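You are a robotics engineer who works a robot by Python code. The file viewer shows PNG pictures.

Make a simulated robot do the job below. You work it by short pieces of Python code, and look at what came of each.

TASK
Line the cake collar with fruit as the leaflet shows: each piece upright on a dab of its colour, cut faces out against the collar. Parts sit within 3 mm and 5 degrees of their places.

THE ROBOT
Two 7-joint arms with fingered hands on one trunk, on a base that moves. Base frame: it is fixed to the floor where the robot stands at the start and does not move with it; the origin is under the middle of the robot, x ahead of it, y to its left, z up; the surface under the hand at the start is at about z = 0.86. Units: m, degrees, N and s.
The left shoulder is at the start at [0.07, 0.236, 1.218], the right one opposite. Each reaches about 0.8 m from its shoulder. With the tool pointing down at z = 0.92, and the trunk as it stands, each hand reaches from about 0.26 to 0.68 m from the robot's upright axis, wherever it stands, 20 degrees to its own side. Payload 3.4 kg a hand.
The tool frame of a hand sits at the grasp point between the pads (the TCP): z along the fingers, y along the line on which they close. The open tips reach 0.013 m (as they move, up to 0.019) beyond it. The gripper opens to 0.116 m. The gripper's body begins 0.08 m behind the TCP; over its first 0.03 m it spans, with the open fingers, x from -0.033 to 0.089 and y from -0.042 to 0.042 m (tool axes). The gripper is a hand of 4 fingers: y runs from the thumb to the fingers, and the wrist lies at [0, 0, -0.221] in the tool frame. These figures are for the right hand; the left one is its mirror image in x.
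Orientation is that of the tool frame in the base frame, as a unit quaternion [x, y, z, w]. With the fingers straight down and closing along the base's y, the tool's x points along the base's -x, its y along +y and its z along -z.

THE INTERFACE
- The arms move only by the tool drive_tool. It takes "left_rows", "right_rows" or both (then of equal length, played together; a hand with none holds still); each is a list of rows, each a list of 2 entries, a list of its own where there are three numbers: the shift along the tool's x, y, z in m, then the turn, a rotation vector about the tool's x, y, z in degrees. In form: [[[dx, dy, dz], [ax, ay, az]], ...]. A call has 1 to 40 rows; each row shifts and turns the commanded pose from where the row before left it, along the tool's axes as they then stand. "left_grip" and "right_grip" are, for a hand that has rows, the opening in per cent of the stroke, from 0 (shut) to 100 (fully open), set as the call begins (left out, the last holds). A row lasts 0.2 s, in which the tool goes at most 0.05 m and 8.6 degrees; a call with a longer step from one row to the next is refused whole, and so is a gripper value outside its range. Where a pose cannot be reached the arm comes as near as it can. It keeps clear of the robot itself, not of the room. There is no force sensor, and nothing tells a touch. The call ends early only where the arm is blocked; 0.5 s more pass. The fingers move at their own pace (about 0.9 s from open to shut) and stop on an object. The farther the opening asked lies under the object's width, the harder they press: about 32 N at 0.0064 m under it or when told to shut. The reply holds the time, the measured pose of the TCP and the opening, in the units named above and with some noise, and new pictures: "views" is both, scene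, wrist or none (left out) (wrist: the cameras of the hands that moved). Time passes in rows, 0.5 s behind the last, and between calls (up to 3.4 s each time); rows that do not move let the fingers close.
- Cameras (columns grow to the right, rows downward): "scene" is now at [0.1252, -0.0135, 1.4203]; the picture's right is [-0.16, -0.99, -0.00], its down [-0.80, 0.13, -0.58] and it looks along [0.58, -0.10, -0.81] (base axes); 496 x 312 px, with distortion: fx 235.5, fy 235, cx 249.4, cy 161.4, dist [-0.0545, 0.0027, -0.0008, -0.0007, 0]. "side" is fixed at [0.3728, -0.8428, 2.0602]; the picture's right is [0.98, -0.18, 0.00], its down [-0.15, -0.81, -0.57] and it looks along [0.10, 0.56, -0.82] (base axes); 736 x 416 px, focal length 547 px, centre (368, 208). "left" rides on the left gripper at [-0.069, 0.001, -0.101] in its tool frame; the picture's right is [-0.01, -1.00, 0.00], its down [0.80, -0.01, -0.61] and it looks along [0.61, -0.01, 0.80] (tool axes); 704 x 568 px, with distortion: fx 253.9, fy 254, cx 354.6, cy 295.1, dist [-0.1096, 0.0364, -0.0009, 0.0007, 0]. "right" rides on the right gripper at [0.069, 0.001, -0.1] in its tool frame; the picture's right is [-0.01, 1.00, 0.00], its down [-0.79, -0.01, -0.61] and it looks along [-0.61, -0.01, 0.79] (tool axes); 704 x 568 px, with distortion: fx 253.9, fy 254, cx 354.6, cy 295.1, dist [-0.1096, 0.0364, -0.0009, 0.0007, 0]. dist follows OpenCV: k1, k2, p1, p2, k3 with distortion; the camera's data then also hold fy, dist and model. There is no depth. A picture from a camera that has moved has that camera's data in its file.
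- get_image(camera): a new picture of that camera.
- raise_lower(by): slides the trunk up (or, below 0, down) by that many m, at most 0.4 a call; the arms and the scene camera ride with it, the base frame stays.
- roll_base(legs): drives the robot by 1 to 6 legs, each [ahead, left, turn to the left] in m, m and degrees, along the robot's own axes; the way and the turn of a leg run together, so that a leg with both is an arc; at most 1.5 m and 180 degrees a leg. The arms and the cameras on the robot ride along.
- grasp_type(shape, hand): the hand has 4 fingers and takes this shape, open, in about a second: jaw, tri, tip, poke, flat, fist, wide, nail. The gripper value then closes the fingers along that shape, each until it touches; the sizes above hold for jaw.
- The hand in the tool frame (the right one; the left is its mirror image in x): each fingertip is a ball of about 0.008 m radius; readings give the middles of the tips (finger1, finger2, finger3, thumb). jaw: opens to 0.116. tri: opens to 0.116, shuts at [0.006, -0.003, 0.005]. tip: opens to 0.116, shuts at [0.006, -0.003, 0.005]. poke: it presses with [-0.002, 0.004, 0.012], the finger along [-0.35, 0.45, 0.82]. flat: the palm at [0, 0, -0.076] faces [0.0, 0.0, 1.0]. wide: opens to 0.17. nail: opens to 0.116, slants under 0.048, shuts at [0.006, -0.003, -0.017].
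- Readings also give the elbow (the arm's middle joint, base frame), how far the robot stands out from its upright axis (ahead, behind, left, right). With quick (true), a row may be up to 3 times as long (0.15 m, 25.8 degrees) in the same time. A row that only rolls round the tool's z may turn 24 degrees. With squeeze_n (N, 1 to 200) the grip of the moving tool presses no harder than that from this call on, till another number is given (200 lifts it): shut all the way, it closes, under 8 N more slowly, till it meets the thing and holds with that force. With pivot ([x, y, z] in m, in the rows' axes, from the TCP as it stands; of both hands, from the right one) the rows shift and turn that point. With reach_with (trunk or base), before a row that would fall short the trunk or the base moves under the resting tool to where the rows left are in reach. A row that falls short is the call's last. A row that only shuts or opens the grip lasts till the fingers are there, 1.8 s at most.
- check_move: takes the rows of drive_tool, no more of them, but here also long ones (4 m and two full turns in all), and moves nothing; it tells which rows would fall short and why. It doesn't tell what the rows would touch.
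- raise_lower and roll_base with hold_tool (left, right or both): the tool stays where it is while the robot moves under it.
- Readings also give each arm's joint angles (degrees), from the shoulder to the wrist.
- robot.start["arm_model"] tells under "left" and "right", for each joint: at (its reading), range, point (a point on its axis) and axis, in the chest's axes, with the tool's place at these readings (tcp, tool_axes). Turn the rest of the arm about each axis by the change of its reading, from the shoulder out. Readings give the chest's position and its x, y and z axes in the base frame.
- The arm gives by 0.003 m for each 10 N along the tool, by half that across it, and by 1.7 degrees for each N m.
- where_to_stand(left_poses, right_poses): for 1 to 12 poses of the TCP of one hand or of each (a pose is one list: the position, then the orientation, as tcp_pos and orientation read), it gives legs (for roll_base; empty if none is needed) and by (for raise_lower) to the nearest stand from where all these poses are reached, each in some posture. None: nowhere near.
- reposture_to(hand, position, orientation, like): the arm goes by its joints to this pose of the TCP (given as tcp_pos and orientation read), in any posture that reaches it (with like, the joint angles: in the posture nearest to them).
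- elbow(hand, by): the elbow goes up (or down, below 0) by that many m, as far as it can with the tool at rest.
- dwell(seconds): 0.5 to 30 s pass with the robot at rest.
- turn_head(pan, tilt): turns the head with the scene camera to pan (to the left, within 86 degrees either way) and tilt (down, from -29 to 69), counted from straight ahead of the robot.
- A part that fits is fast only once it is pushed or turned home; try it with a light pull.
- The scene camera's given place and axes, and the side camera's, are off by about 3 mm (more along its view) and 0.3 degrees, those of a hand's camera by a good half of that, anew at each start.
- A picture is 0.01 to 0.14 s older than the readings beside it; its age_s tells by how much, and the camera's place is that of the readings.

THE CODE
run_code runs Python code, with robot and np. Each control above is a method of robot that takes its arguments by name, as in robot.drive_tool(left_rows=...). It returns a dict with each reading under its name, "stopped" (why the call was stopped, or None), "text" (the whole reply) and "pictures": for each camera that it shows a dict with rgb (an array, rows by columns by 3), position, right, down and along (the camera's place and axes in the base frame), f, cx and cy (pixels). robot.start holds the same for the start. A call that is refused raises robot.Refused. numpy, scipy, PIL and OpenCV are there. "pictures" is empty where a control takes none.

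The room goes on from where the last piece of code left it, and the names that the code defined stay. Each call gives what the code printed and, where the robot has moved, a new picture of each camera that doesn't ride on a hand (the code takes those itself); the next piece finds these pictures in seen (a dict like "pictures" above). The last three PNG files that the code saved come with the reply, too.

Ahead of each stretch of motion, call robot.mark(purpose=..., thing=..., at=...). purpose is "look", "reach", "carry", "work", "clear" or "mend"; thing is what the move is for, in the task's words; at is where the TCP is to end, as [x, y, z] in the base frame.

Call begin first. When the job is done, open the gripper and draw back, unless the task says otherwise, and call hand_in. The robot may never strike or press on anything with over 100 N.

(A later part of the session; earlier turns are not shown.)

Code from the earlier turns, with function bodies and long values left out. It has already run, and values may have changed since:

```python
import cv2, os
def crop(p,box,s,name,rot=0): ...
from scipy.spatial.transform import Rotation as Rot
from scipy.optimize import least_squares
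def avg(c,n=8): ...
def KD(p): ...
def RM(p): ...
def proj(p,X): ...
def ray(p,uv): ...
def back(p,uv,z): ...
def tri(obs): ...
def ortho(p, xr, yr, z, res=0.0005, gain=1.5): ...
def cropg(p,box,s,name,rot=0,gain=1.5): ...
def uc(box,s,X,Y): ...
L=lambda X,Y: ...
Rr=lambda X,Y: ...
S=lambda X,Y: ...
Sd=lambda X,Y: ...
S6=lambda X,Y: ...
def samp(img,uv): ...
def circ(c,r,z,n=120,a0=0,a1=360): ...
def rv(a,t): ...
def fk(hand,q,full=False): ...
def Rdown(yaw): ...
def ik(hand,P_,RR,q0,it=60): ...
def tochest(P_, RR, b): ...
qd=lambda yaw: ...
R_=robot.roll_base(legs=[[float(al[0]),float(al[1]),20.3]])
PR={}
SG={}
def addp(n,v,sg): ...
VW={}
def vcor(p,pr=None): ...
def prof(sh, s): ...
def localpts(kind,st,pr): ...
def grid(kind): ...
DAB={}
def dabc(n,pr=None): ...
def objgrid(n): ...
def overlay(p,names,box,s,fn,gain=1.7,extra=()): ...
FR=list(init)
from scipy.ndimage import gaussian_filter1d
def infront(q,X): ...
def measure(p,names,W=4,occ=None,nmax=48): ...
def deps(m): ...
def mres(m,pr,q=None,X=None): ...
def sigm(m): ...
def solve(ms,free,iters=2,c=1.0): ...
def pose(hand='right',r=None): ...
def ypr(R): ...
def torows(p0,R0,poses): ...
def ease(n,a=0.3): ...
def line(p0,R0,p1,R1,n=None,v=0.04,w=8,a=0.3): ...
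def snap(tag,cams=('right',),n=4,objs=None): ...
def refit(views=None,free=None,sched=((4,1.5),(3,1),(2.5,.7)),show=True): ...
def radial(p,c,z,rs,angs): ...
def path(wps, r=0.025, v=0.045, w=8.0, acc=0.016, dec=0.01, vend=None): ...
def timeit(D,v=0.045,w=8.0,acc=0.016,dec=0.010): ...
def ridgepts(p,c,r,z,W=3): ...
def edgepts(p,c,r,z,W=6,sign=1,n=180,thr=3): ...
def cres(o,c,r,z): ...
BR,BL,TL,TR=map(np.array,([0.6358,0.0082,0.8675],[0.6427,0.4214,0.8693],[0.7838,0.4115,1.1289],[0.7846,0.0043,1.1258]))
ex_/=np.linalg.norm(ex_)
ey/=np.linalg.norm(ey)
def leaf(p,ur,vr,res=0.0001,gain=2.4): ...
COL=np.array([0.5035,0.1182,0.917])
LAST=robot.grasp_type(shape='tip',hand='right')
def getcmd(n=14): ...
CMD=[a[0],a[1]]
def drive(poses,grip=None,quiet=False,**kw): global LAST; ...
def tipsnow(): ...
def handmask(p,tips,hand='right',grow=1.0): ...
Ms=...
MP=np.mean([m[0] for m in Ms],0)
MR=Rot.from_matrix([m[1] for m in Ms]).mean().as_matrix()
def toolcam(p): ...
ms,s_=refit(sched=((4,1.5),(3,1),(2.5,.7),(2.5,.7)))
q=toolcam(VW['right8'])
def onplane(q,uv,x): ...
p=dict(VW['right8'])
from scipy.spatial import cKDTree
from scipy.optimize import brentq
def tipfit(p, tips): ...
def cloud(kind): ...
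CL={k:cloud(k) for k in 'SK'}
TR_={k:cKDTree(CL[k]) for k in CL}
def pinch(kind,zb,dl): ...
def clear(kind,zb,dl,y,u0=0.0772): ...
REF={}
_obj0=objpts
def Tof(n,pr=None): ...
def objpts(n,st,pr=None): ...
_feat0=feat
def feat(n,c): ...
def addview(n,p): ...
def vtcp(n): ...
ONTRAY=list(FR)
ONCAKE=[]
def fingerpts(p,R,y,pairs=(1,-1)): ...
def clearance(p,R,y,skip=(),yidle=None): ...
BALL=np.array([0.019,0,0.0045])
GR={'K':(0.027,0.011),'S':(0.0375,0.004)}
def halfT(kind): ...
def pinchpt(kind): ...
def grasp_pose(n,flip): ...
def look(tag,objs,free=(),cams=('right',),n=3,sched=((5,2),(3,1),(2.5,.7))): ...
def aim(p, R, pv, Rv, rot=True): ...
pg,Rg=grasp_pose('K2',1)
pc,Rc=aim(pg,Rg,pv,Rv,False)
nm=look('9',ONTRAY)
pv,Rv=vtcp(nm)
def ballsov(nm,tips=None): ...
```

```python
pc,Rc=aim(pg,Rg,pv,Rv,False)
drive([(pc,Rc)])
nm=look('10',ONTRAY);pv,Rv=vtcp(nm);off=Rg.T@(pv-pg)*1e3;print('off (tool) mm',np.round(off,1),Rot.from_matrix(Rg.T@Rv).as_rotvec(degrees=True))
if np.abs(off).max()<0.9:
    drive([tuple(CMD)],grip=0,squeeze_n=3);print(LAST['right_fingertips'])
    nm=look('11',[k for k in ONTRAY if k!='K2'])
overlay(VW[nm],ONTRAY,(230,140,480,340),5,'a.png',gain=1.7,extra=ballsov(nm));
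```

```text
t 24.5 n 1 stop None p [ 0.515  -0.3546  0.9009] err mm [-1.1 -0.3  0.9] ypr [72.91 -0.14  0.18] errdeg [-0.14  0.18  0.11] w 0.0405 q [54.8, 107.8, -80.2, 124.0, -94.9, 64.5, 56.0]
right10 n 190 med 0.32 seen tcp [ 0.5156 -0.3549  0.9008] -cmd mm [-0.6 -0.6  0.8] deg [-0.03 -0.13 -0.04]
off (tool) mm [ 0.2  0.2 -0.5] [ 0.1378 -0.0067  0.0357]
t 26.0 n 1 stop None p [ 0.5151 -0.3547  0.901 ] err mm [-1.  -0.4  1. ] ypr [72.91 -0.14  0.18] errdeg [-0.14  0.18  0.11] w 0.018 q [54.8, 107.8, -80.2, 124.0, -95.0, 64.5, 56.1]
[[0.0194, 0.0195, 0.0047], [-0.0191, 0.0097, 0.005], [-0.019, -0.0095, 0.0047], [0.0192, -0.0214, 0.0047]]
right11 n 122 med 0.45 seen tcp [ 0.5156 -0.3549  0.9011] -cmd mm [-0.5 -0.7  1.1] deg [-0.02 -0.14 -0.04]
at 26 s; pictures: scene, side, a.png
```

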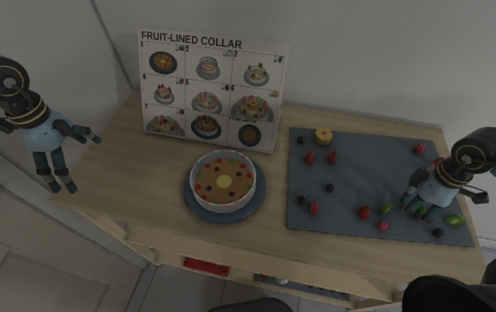

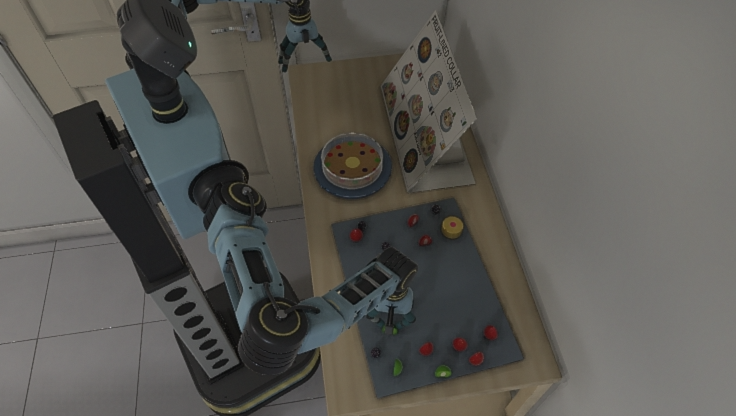

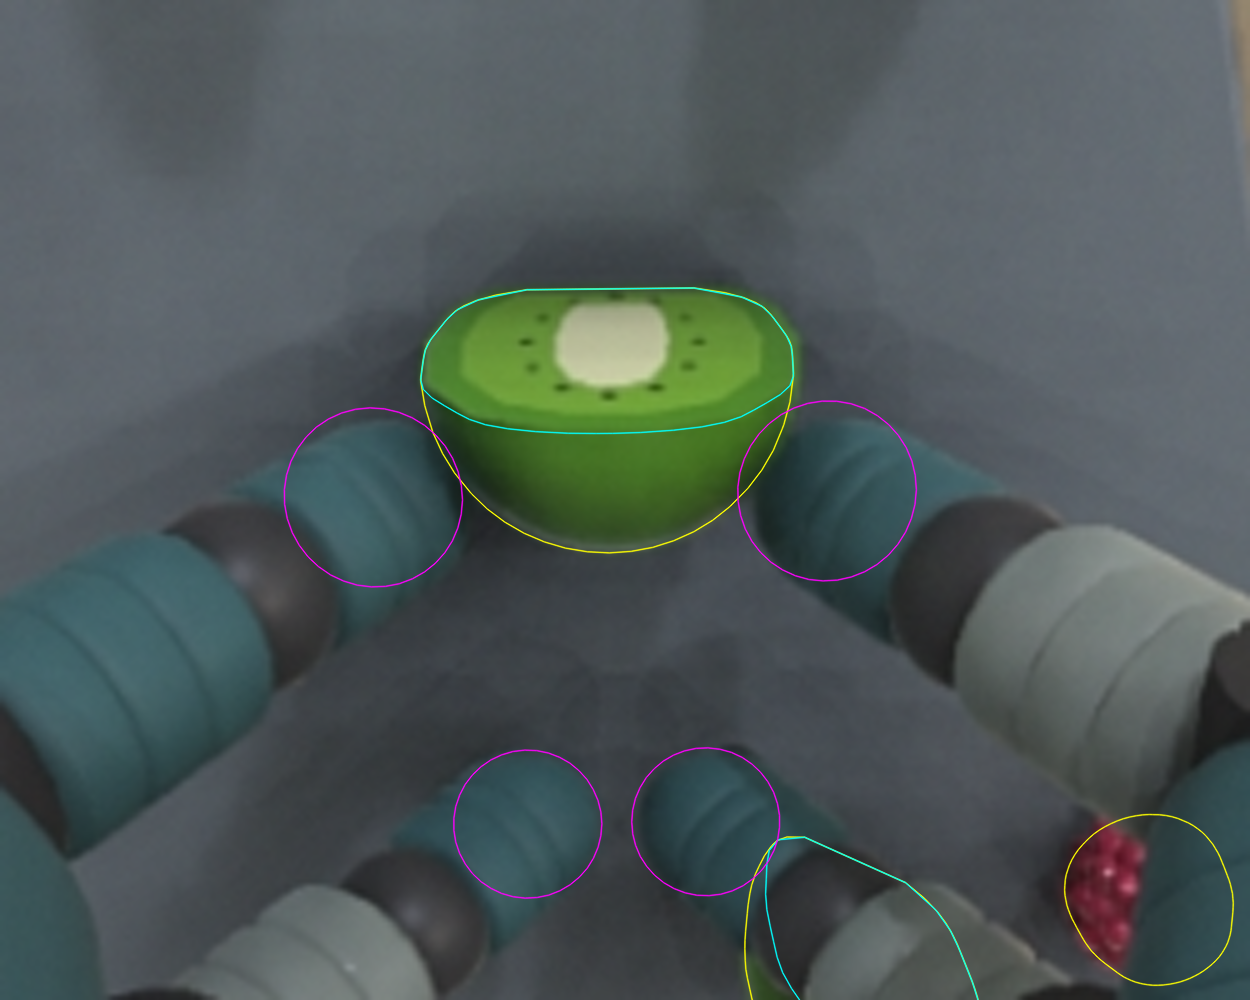

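```python
def held_fit(nm,kind,Th,views=None,sig=(.0008,.0008,np.radians(3),.0008,np.radians(3),np.radians(8)),ref=None):
    # Th: expected (t,R) of the piece in the tool frame
    pv,Rv=vtcp(nm);t=pv+Rv@Th[0];R=Rv@Th[1];n=kind+'h';REF[n]=pinchpt(kind) if ref is None else ref
    yaw=np.arctan2(R[1,0]-R[0,1],R[0,0]+R[1,1]);Rz=rv([0,0,1],yaw);e=Rot.from_matrix(Rz.T@R).as_rotvec();o=t+R@REF[n]-Rz@REF[n]
    addp(n,[o[0],o[1],yaw,o[2],e[0],e[1]],sig)
    for W,c in ((7,3),(5,2),(3,1),(2.5,.7),(2.5,.7)):
        ms=sum([measure(VW[v],[n],W,occ=[k for k in VW[v]['objs'] if k[0]!='d'],nmax=90) for v in (views or [nm])],[]);s_=solve(ms,[n],2,c)
    t,R=Tof(n);r=np.concatenate([m['r'] for m in ms]);Tn=(Rv.T@(t-pv),Rv.T@R)
    d=Th[1].T@(Tn[0]+Tn[1]@REF[n]-Th[0]-Th[1]@REF[n])
    print('held n',len(r),'med',round(float(np.median(np.abs(r))),2),'moved mm',np.round(d*1e3,1),'deg',np.round(Rot.from_matrix(Th[1].T@Tn[1]).as_rotvec(degrees=True),1),'sd',np.round(s_[n][[0,1,3]]*1e3,1),np.round(np.degrees(s_[n][[4,5,2]]),1),'| foot',t,'yaw',round(np.degrees(PR[n][2]),1),'tilt',np.round(np.degrees(PR[n][4:]),1))
    return Tn
def intool(n,nm):
    pv,Rv=vtcp(nm);t,R=Tof(n);return Rv.T@(t-pv),Rv.T@R
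ms,s_=refit([n for n in VW if VW[n]['objs']],sched=((3,1),(2.5,.7)))
print(PR['cam_right'],PR['ztray'],PR['cake'],PR['shK'])
Th0=intool('K2','right10');print(Th0[0]+Th0[1]@pinchpt('K'))
Th=held_fit('right11','K',Th0)
ONTRAY.remove('K2')
robot.mark(purpose='carry',thing='kiwi half',at=list(dabc('dK9')+[0,0.015,0.032]))
drive(path([tuple(CMD),(CMD[0]+[0,0,0.02],CMD[1])],acc=.008,dec=.008));print(LAST['right_fingertips'])
nm=look('12',ONTRAY);Th=held_fit(nm,'K',Th)
overlay(VW[nm],ONTRAY+['Kh'],(230,140,480,340),5,'a.png',gain=1.7,extra=ballsov(nm));
```

```text
scene0 578 0.18 | side0 603 0.18 | left0 601 0.07 | right0 704 0.11 | scene1 627 0.2 | left1 822 0.1 | right1 946 0.18 | right2 196 0.23 | left2 180 0.09 | scene2 435 0.22 | right3 112 0.14 | right6 653 0.08 | right7 594 0.07 | right8 493 0.19 | right9 194 0.25 | right10 196 0.26 | right11 131 0.3 | 
[ 0.0014  0.0007 -0.0004  0.0015 -0.0003 -0.0006] [0.8684] [ 0.5044  0.1175  0.8867 -0.0669] [0.0396 0.9976 0.0089 0.0149 0.0162 0.0168 0.0164 0.0153 0.0123 0.0093 0.0006]
[ 0.0191 -0.0004  0.0051]
held n 65 med 0.18 moved mm [ 0.8 -0.4  0.5] deg [-0.8  1.4  0.1] sd [0.2 0.2 0.4] [1.1 0.3 0.4] | foot [ 0.5085 -0.3756  0.8689] yaw -107.2 tilt [-0.8  1.4]
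t 27.5 n 4 stop None p [ 0.5158 -0.3528  0.9208] err mm [-0.3  1.5  0.8] ypr [72.91 -0.14  0.18] errdeg [-0.14  0.18  0.11] w 0.0 q [55.9, 109.5, -77.7, 125.4, -92.7, 67.4, 55.5]
[[0.019, 0.0079, 0.0049], [-0.0193, 0.0062, 0.0043], [-0.0188, -0.0067, 0.006], [0.0196, -0.0082, 0.0056]]
right12 n 191 med 0.27 seen tcp [ 0.5149 -0.3535  0.9207] -cmd mm [-1.2  0.7  0.7] deg [0.   0.01 0.05]
held n 18 med 0.81 moved mm [ 0.6  2.  -0.4] deg [-1.8  7.2  2.2] sd [0.4 0.7 0.8] [2.3 1.7 1.9] | foot [ 0.5101 -0.372   0.8885] yaw -105.0 tilt [-2.4  8.7]
at 28 s; pictures: scene, side, a.png
```

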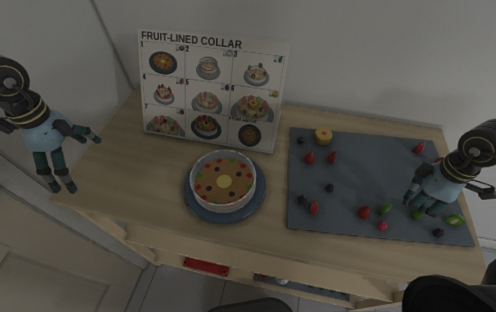

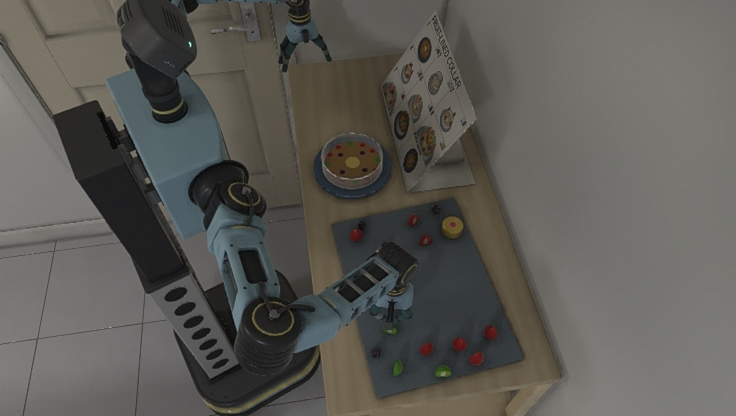

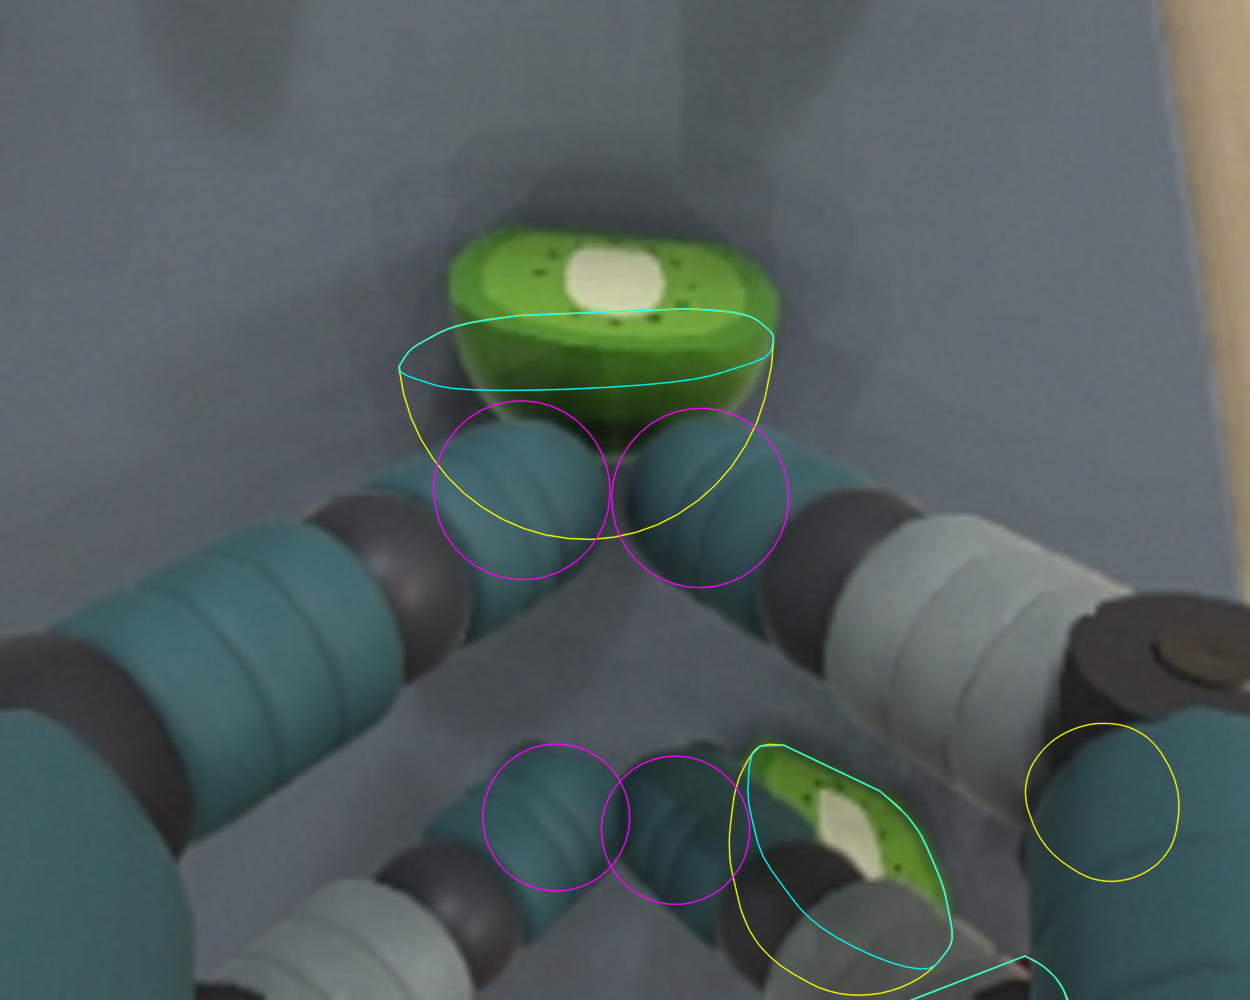

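```python
def retire(n,new):
    # the old views keep the old pose under a new name
    addp(new,PR[n].copy(),SG[n])
    for v_ in VW.values(): v_['objs']=[new if k==n else k for k in v_.get('objs',[])]
retire('K2','K2a');ONTRAY.append('K2')
PR['K2'][2]+=np.radians(-4);VW['right12']['objs'].append('K2')
ms,s_=refit(['right12'],['v_right12','K2'],((8,3),(5,2),(3,1),(2.5,.7)));print(PR['K2'],np.degrees(PR['K2'][2]),(PR['K2']-PR['K2a'])*[1e3,1e3,57.3],s_['K2'])
GR['K']=(0.023,0.008)
pg,Rg=grasp_pose('K2',1)
robot.mark(purpose='mend',thing='kiwi half',at=list(pg))
p0,R0=CMD
drive([(p0,R0),(p0,R0)]+path([(p0,R0),(pg+[0,0,0.012],Rg),(pg+[.0005,.0005,-.0005],Rg)],r=.006,acc=.008,dec=.006),grip=37,squeeze_n=200)
nm=look('13',ONTRAY,['K2']);pg,Rg=grasp_pose('K2',1);pv,Rv=vtcp(nm);off=Rg.T@(pv-pg)*1e3;print('off (tool) mm',np.round(off,1),Rot.from_matrix(Rg.T@Rv).as_rotvec(degrees=True),LAST['right_fingertips'])
overlay(VW[nm],ONTRAY,(230,140,480,340),5,'a.png',gain=1.7,extra=ballsov(nm));
```

```text
right12 225 0.26 | 
[ 0.509  -0.375  -1.9629] -112.46865989002411 [-0.0514  0.6091 -5.2478] [0.0001 0.0001 0.0091]
t 30.2 n 7 stop None p [ 0.5164 -0.357   0.8962] err mm [-0.2  0.3  0.8] ypr [67.57 -0.1  -0.06] errdeg [0.1  0.06 0.04] w 0.0438 q [53.8, 107.5, -80.3, 123.2, -95.2, 63.3, 61.0]
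right13 n 191 med 0.23 seen tcp [ 0.5164 -0.3571  0.895 ] -cmd mm [-0.3  0.2 -0.4] deg [ 0.03 -0.06 -0.01]
off (tool) mm [-0.7  0.3  0.9] [ 0.0455 -0.0533 -0.1197] [[0.0188, 0.029, 0.0044], [-0.0184, 0.0287, 0.0042], [-0.0198, -0.0285, 0.0045], [0.0197, -0.0302, 0.0037]]
at 30 s; pictures: scene, side, a.png
```

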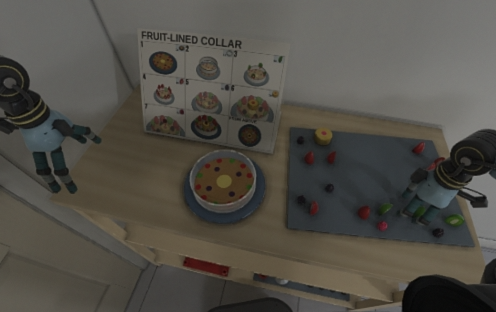

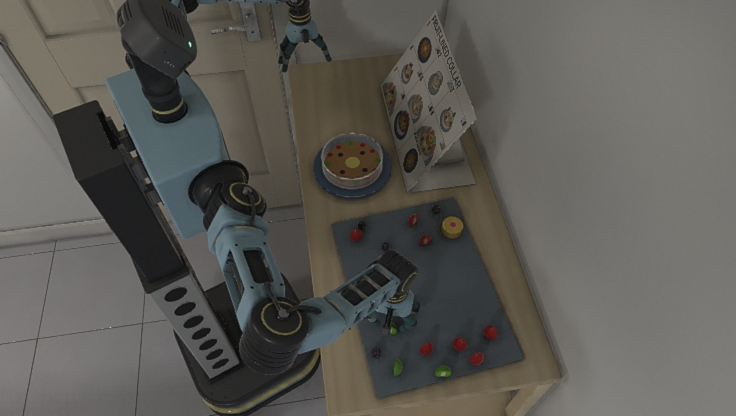

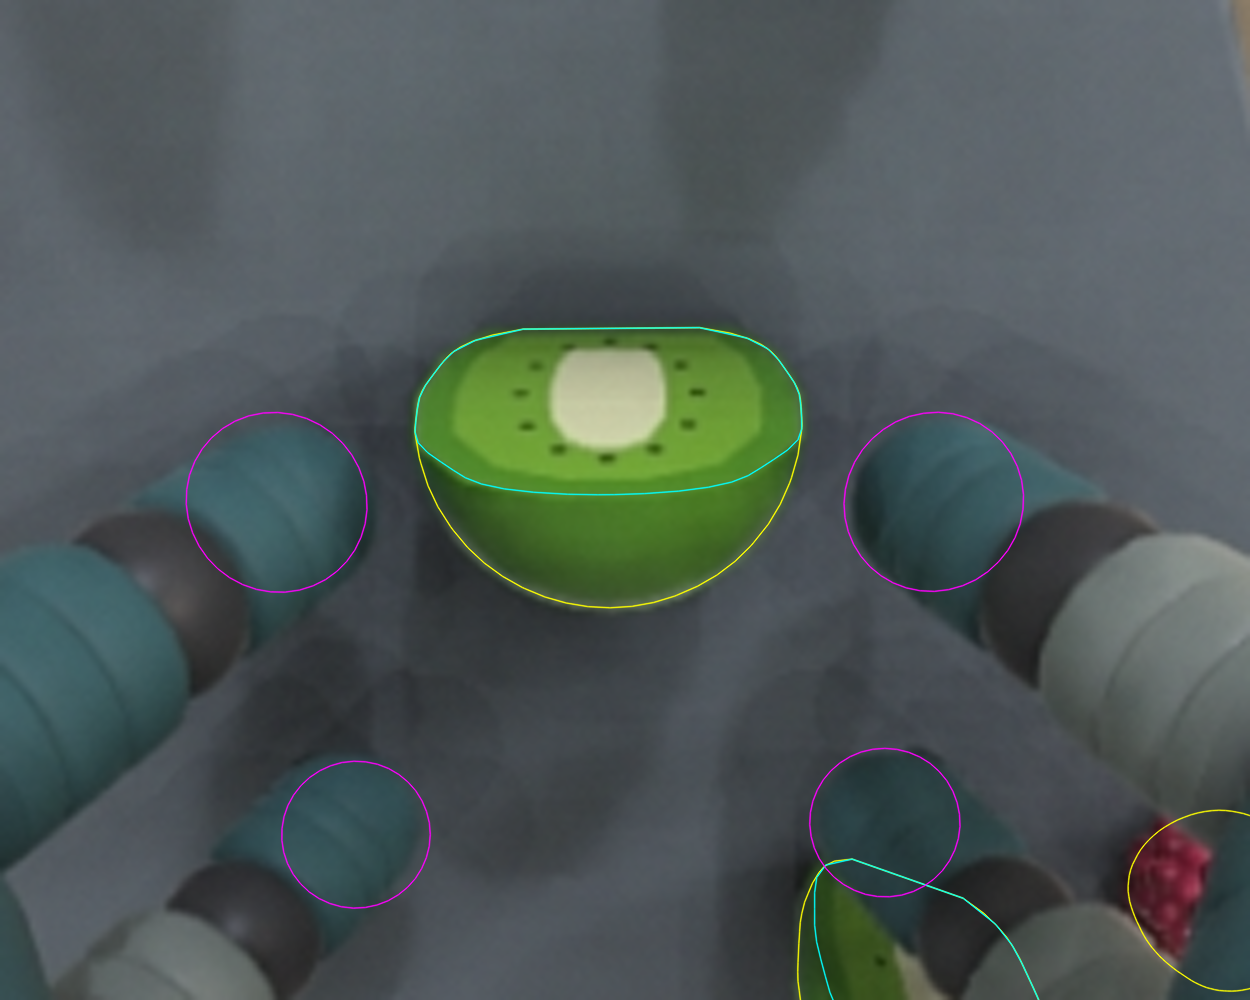

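```python
Th0=intool('K2','right13');ONTRAY.remove('K2')
drive([tuple(CMD)],grip=0,squeeze_n=5);print(LAST['right_fingertips']);print(LAST['text'].split('right_elbow')[1][:300])
nm=look('14',ONTRAY);Th=held_fit(nm,'K',Th0);print(tipfit(VW[nm],VW[nm]['tips']))
overlay(VW[nm],ONTRAY+['Kh'],(230,140,480,340),4,'a.png',gain=1.7,extra=ballsov(nm))
LAST=robot.dwell(seconds=0.5);print(LAST['t'],LAST['right_fingertips'],LAST['right_gripper_width'])
nm=look('15',ONTRAY);Th=held_fit(nm,'K',Th0);print(tipfit(VW[nm],VW[nm]['tips']))
overlay(VW[nm],ONTRAY+['Kh'],(230,140,480,340),4,'b.png',gain=1.7,extra=ballsov(nm));
```

```text
t 31.7 n 1 stop None p [ 0.5153 -0.357   0.8968] err mm [-1.3  0.3  1.4] ypr [67.57  0.03  0.16] errdeg [-0.16  0.03  0.04] w 0.0214 q [53.8, 107.6, -80.2, 123.3, -95.1, 63.3, 61.0]
[[0.0191, 0.0219, 0.0048], [-0.0186, 0.0124, 0.0031], [-0.0188, -0.0114, 0.005], [0.0191, -0.022, 0.0054]]
: [0.2863, -0.5033, 1.2565]
right joints allow a turn about the tool's z of: [110.0, -230.0]
trunk travel left (down, up): [-0.725, 0.215]
robot x, y, heading: [0.0767, -0.0399, 20.8]
stands out: [0.558, 0.263, 0.534, 0.565]
chest position: [0.0831, -0.0405, 1.22]
chest axes: [[0.9361, 0.3519, -0.00
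right14 n 132 med 0.27 seen tcp [ 0.5161 -0.3572  0.8958] -cmd mm [-0.5  0.1  0.5] deg [ 0.05 -0.03  0.  ]
held n 65 med 0.18 moved mm [ 0.3 -0.5 -0. ] deg [0.1 0.7 0.1] sd [0.1 0.2 0.4] [1.  0.3 0.4] | foot [ 0.5085 -0.375   0.8693] yaw -112.5 tilt [0.  0.7]
[[ 0.019   0.0228  0.0036]
 [-0.019   0.014   0.0039]
 [-0.019  -0.0112  0.0045]
 [ 0.019  -0.0217  0.0032]]
32.2 [[0.0184, 0.0215, 0.0051], [-0.0185, 0.0095, 0.0029], [-0.0193, -0.0051, 0.0043], [0.0201, -0.0212, 0.0038]] 0.019
right15 n 126 med 0.24 seen tcp [ 0.5161 -0.3572  0.8958] -cmd mm [-0.5  0.1  0.4] deg [ 0.07 -0.01  0.  ]
held n 64 med 0.19 moved mm [ 0.5 -0.4  0.1] deg [ 0.2  1.  -0. ] sd [0.1 0.2 0.4] [1.1 0.3 0.4] | foot [ 0.5086 -0.3751  0.8693] yaw -112.6 tilt [0.1 1. ]
[[ 0.019   0.0217  0.0027]
 [-0.019   0.0107  0.0036]
 [-0.019  -0.0053  0.0037]
 [ 0.019  -0.0209  0.0026]]
at 32 s; pictures: scene, side, a.png, b.png
```

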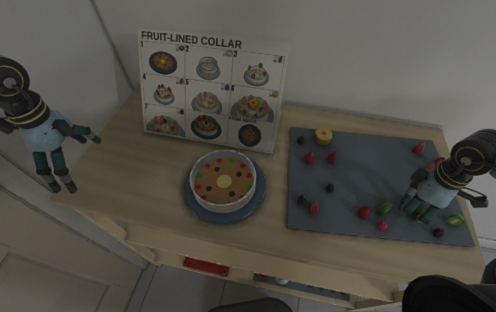

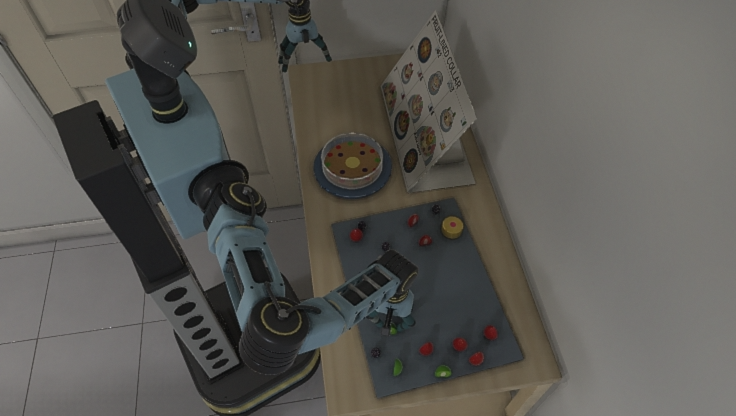

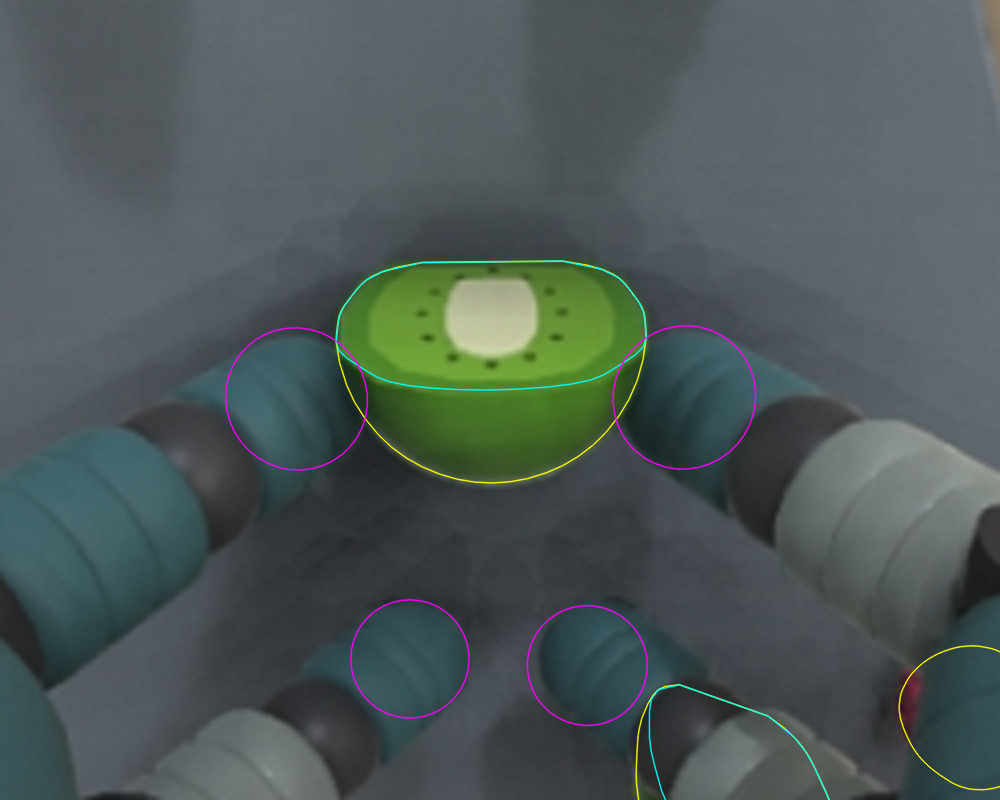

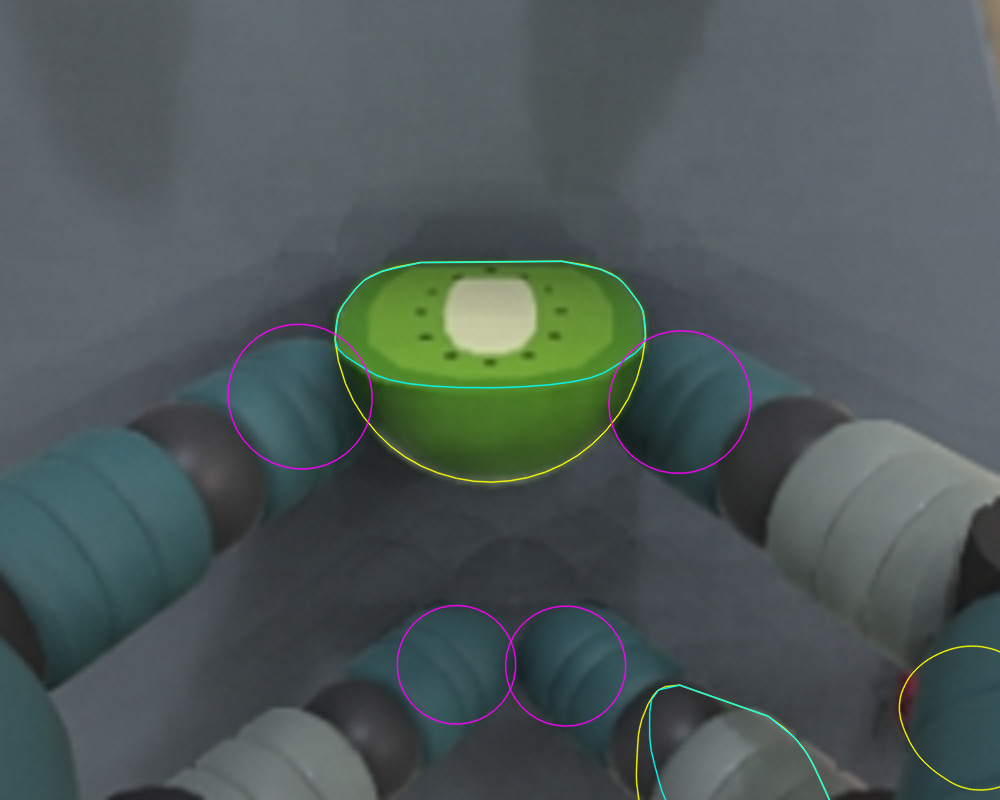

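```python
LAST=robot.dwell(seconds=0.6);print(LAST['t'],LAST['right_fingertips'],LAST['right_gripper_width'])
nm=look('16',ONTRAY);Th=held_fit(nm,'K',Th0);print(tipfit(VW[nm],VW[nm]['tips']))
overlay(VW[nm],ONTRAY+['Kh'],(230,140,480,340),4,'a.png',gain=1.7,extra=ballsov(nm));
```

```text
32.8 [[0.0195, 0.0203, 0.0043], [-0.0199, 0.0084, 0.0039], [-0.0189, -0.0052, 0.0036], [0.0201, -0.0212, 0.0038]] 0.0186
right16 n 127 med 0.24 seen tcp [ 0.516  -0.3573  0.8957] -cmd mm [-0.6  0.   0.4] deg [ 0.08 -0.03 -0.  ]
held n 63 med 0.12 moved mm [ 0.6 -0.5  0. ] deg [-0.2  1.  -0.2] sd [0.1 0.2 0.4] [1.1 0.3 0.4] | foot [ 0.5083 -0.3751  0.8692] yaw -112.7 tilt [-0.3  1. ]
[[ 0.019   0.0214  0.0024]
 [-0.019   0.0096  0.0036]
 [-0.019  -0.0059  0.0033]
 [ 0.019  -0.0208  0.0024]]
at 33 s; pictures: scene, side, a.png
```

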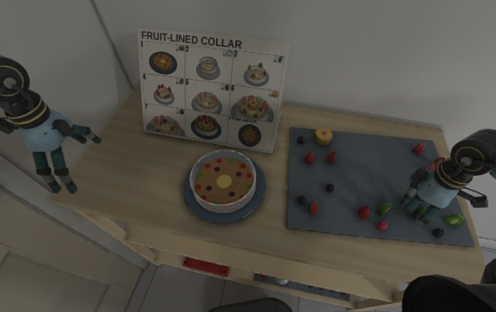

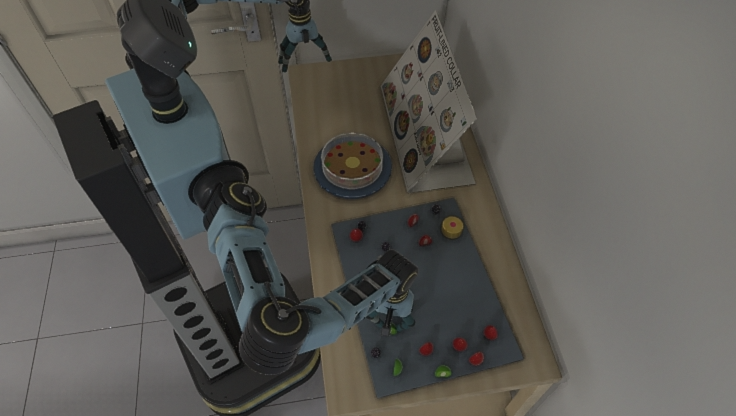

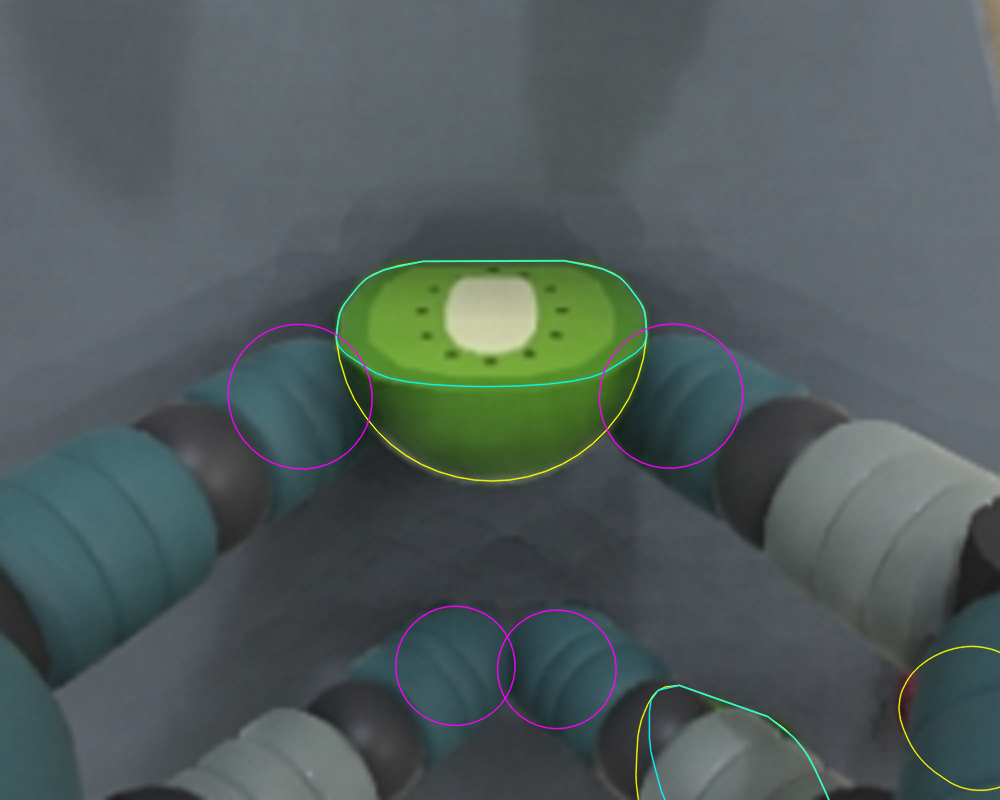

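```python
robot.mark(purpose='carry',thing='kiwi half',at=list(dabc('dK9')+[0,0.03,0.028]))
drive(path([tuple(CMD),(CMD[0]+[0,0,0.016],CMD[1])],acc=.006,dec=.008));print(LAST['right_fingertips'])
nm=look('17',ONTRAY);Th=held_fit(nm,'K',Th);print(tipfit(VW[nm],VW[nm]['tips']))
overlay(VW[nm],ONTRAY+['Kh'],(230,140,480,340),4,'a.png',gain=1.7,extra=ballsov(nm));
```

```text
t 34.1 n 4 stop None p [ 0.5167 -0.3571  0.9109] err mm [ 0.1  0.2 -0.5] ypr [67.57  0.03  0.16] errdeg [-0.16  0.03  0.04] w 0.0176 q [54.6, 108.9, -78.5, 124.3, -93.5, 65.4, 60.4]
[[0.0189, 0.0214, 0.005], [-0.0189, 0.0076, 0.0038], [-0.0189, -0.0052, 0.0036], [0.0193, -0.0193, 0.0049]]
right17 n 172 med 0.31 seen tcp [ 0.5158 -0.3571  0.9105] -cmd mm [-0.8  0.2 -0.9] deg [0.04 0.04 0.02]
held n 62 med 0.17 moved mm [ 0.1 -0.1  0.1] deg [-0.  0.  0.] sd [0.1 0.2 0.4] [1.1 0.3 0.4] | foot [ 0.5079 -0.3751  0.8841] yaw -112.7 tilt [-0.3  1. ]
[[ 0.019   0.0212  0.0026]
 [-0.019   0.0086  0.0041]
 [-0.019  -0.006   0.0047]
 [ 0.019  -0.0205  0.0025]]
at 34 s; pictures: scene, side, a.png
```

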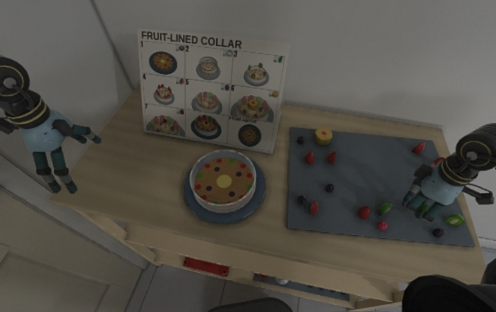

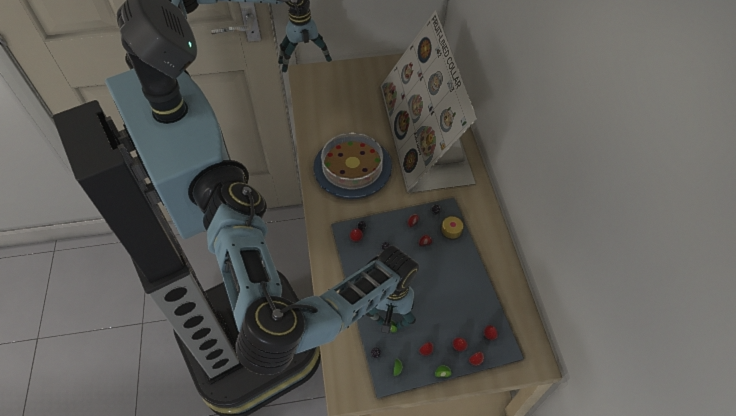

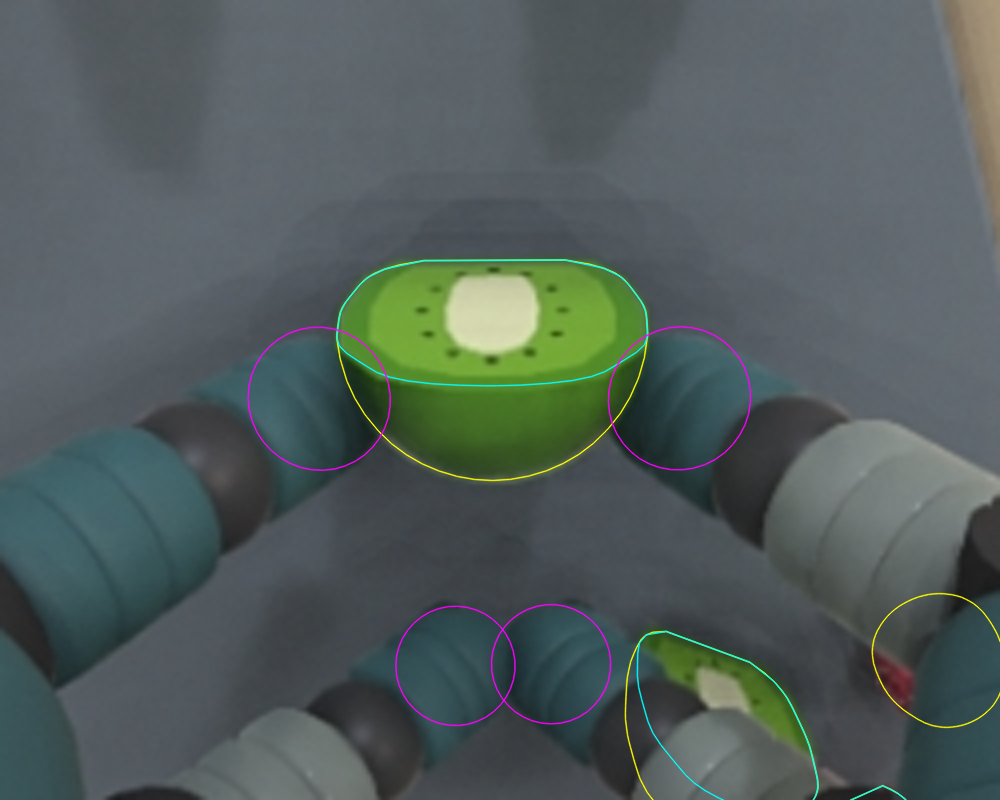

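```python
def place_T(d,inw=0.0,dz=0.0):
    a=np.radians(DAB[d][1])+PR['cake'][3];Rp=rv([0,0,1],a)
    return dabc(d)+Rp@[-inw,0,dz-0.0002],Rp
def tool_for(T,Th):
    R=T[1]@Th[1].T;return T[0]-R@Th[0],R
for inw in (0,.0005,.001,.0015):
    p,R=tool_for(place_T('dK9',inw),Th);print(inw,p,ypr(R),clearance(p,R,0.0213),clearance(p,R,0.024))
ph,Rh=tool_for(place_T('dK9',0.004,0.006),Th)
p0,R0=CMD;zc=ph[2]+0.042
pp=path([(p0,R0),([p0[0],p0[1],zc],R0),([ph[0],ph[1],zc],Rh),(ph,Rh)],r=[0,.02,.014,0],acc=.014,dec=.006)
print(robot.check_move(right_rows=torows(*CMD,pp))['text'][:200])
drive(pp);print(LAST['right_fingertips'])
nm=look('18',[k for k in DAB if k!='dK9'],cams=('right','left'));Th=held_fit(nm,'K',Th)
def colov(): return [(circ(COL,r,COL[2]),(0,255,255)) for r in (0.0805,0.0835)]
overlay(VW[nm],list(DAB)+['Kh'],(200,120,510,400),4,'a.png',gain=1.7,extra=ballsov(nm)+colov())
PR['v_left18']=PR['v_left2'].copy()
overlay(VW['left18'],list(DAB)+['Kh'],(275,330,465,450),7,'b.png',gain=2);
```

```text
0 [0.5014 0.0688 0.9126] [86.44  0.29  0.96] {'collar': -0.9} {'collar': -1.8}
0.0005 [0.5014 0.0693 0.9126] [86.44  0.29  0.96] {'collar': -0.4} {'collar': -1.4}
0.001 [0.5015 0.0698 0.9126] [86.44  0.29  0.96] {'collar': 0.0} {'collar': -0.9}
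0.0015 [0.5015 0.0703 0.9126] [86.44  0.29  0.96] {'collar': 0.5} {'collar': -0.4}
every row is in reach
right fingertips at the last pose, as now bent (base frame): [[0.48, 0.055, 0.914], [0.495, 0.092, 0.914], [0.508, 0.091, 0.916], [0.521, 0.053, 0.915]]
t 38.8 n 17 stop None p [0.5015 0.0738 0.9186] err mm [-0.2  1.  -0. ] ypr [86.27  0.04  1.13] errdeg [-0.16  0.26 -0.16] w 0.0173 q [67.2, 23.6, -78.0, 99.0, -110.3, 96.4, 96.6]
[[0.0184, 0.0192, 0.0045], [-0.0189, 0.0076, 0.0038], [-0.0189, -0.0052, 0.0036], [0.0193, -0.0193, 0.0049]]
right18 n 127 med 0.26 seen tcp [0.5012 0.073  0.919 ] -cmd mm [-0.5  0.1  0.4] deg [-0.03  0.26 -0.17]
held n 61 med 0.2 moved mm [ 0.3  0.1 -0.2] deg [0.1 0.4 0.1] sd [0.1 0.2 0.4] [1.2 0.3 0.4] | foot [0.4996 0.0528 0.8928] yaw -93.9 tilt [-0.1  0.3]
at 39 s; pictures: scene, side, a.png, b.png
```

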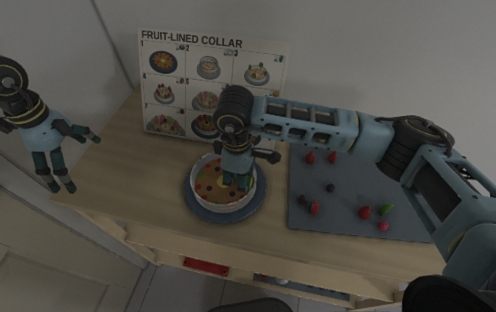

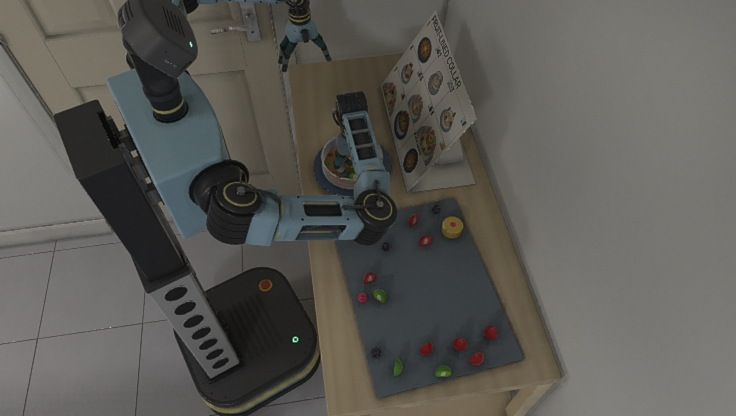

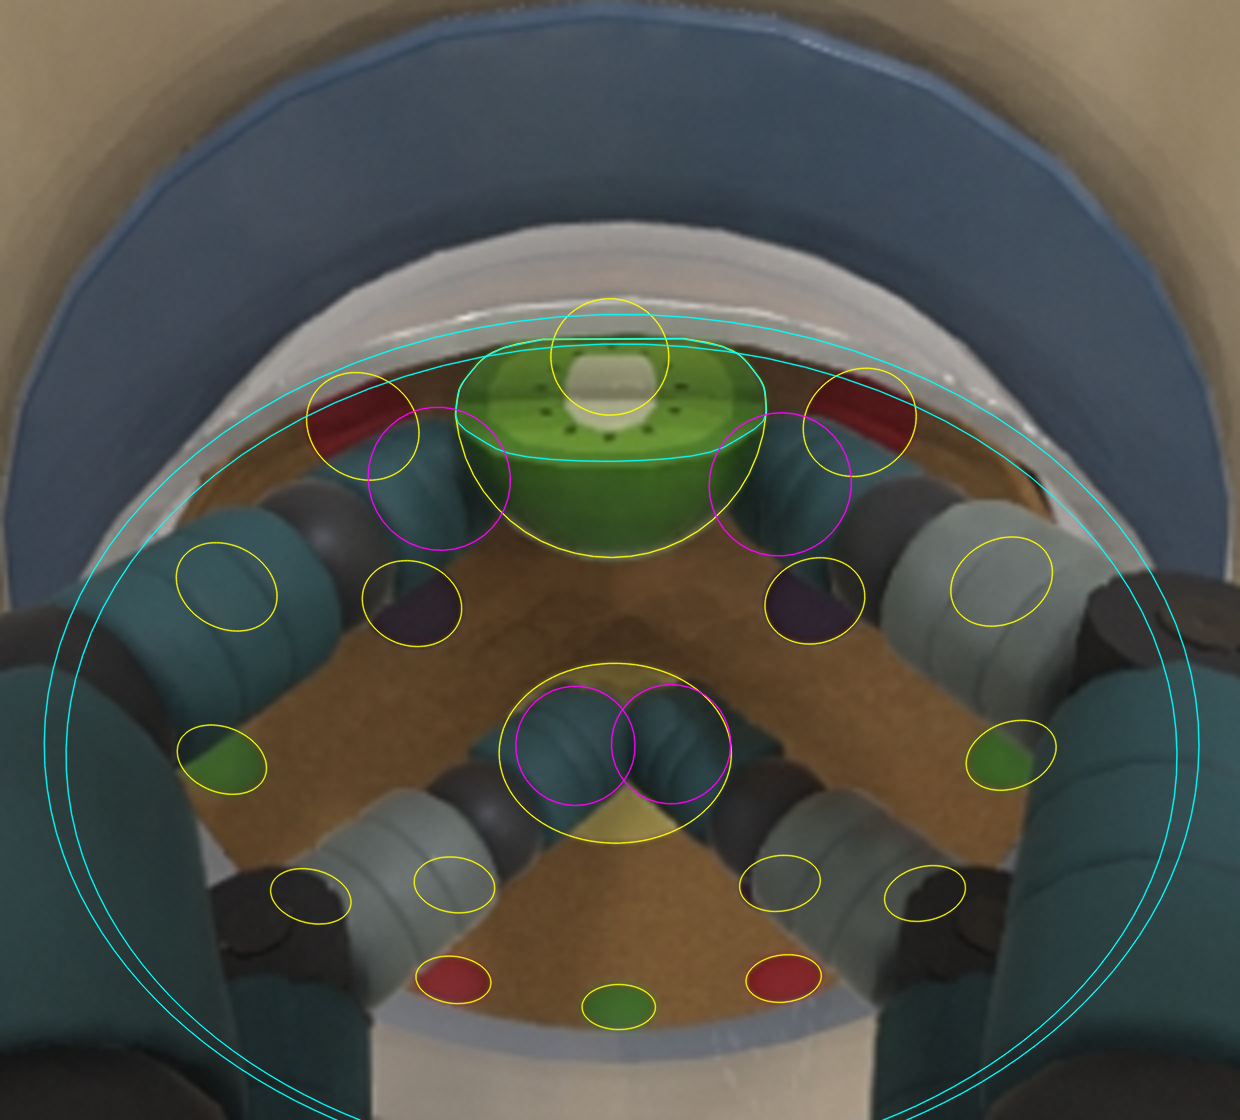

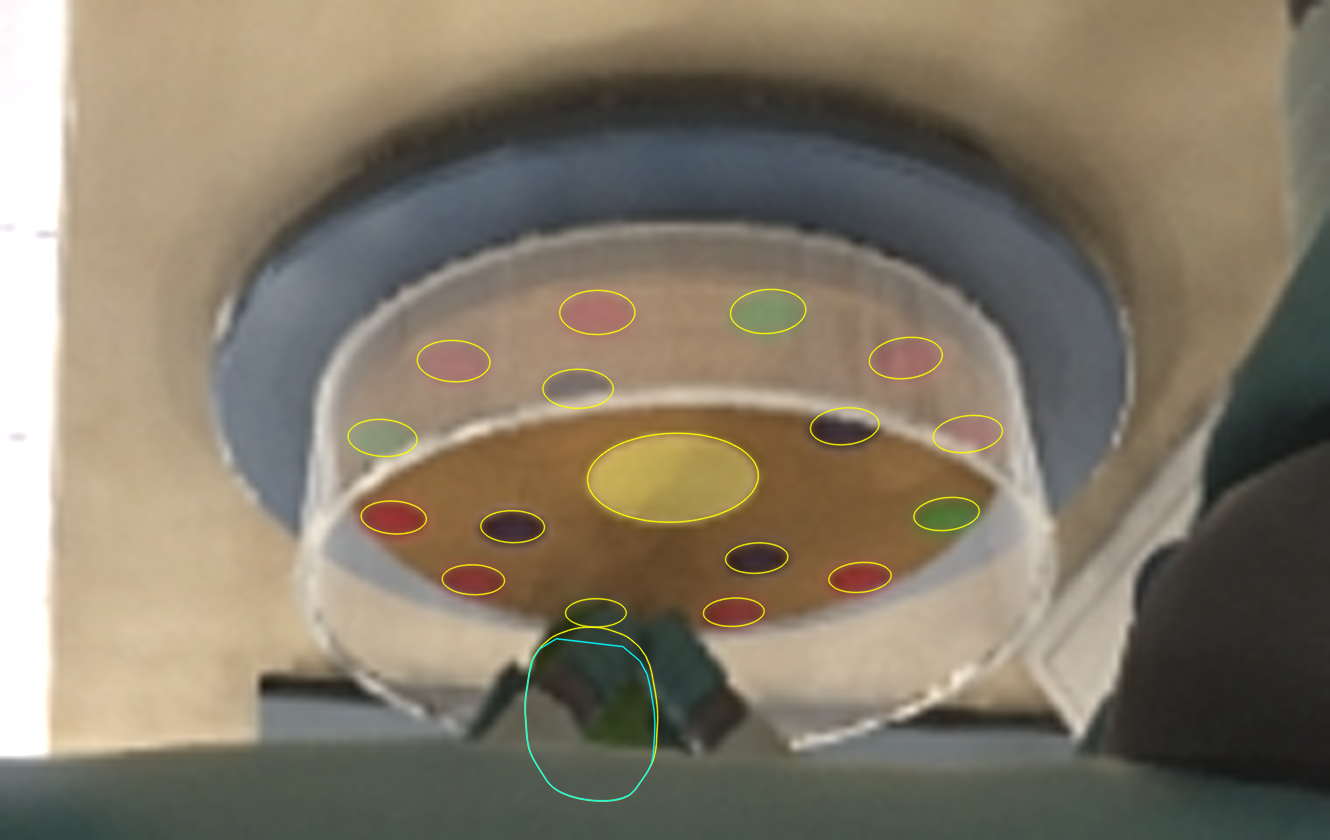

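```python
print(tipfit(VW[nm],VW[nm]['tips'])[[0,3]])
def report(n,d):
    t,R=Tof(n);T=place_T(d);e=T[1].T@(t-T[0]);a=Rot.from_matrix(T[1].T@R).as_rotvec(degrees=True)
    print(n,'at',d,'radial/tangent/up mm',np.round(e*1e3,1),'deg',np.round(a,1));return e,a
pt,Rt=tool_for(place_T('dK9',0.0008,-0.0002),Th);pv,Rv=vtcp(nm)
pc,Rc=pt-0.5*(pv-CMD[0]),Rt
drive(path([tuple(CMD),(pc+[0,0,.003],Rc),(pc,Rc)],r=.002,acc=.004,dec=.003))
nm=look('19',[k for k in DAB if k!='dK9']);Th=held_fit(nm,'K',Th);report('Kh','dK9')
overlay(VW[nm],list(DAB)+['Kh'],(230,150,480,350),5,'a.png',gain=1.7,extra=colov());
```

```text
[[ 0.019   0.0209  0.0027]
 [ 0.019  -0.0205  0.0025]]
t 39.6 n 3 stop None p [0.5022 0.0702 0.9137] err mm [0.6 0.4 1.4] ypr [86.28  0.13  1.54] errdeg [-0.2   0.05 -0.09] w 0.0173 q [66.8, 23.9, -78.5, 99.0, -110.7, 96.2, 96.6]
right19 n 117 med 0.07 seen tcp [0.501  0.0698 0.9137] -cmd mm [-0.6 -0.1  1.4] deg [-0.17 -0.01 -0.17]
held n 38 med 0.22 moved mm [-1.2  1.   0.6] deg [ 0.1 22.8 -6.9] sd [0.2 0.4 0.7] [2.9 1.1 1.3] | foot [0.5017 0.0593 0.8901] yaw -101.0 tilt [-1.3 22.5]
Kh at dK9 radial/tangent/up mm [-10.6   1.2   3.6] deg [ 0.2 22.6 -7.1]
at 40 s; pictures: scene, side, a.png
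```

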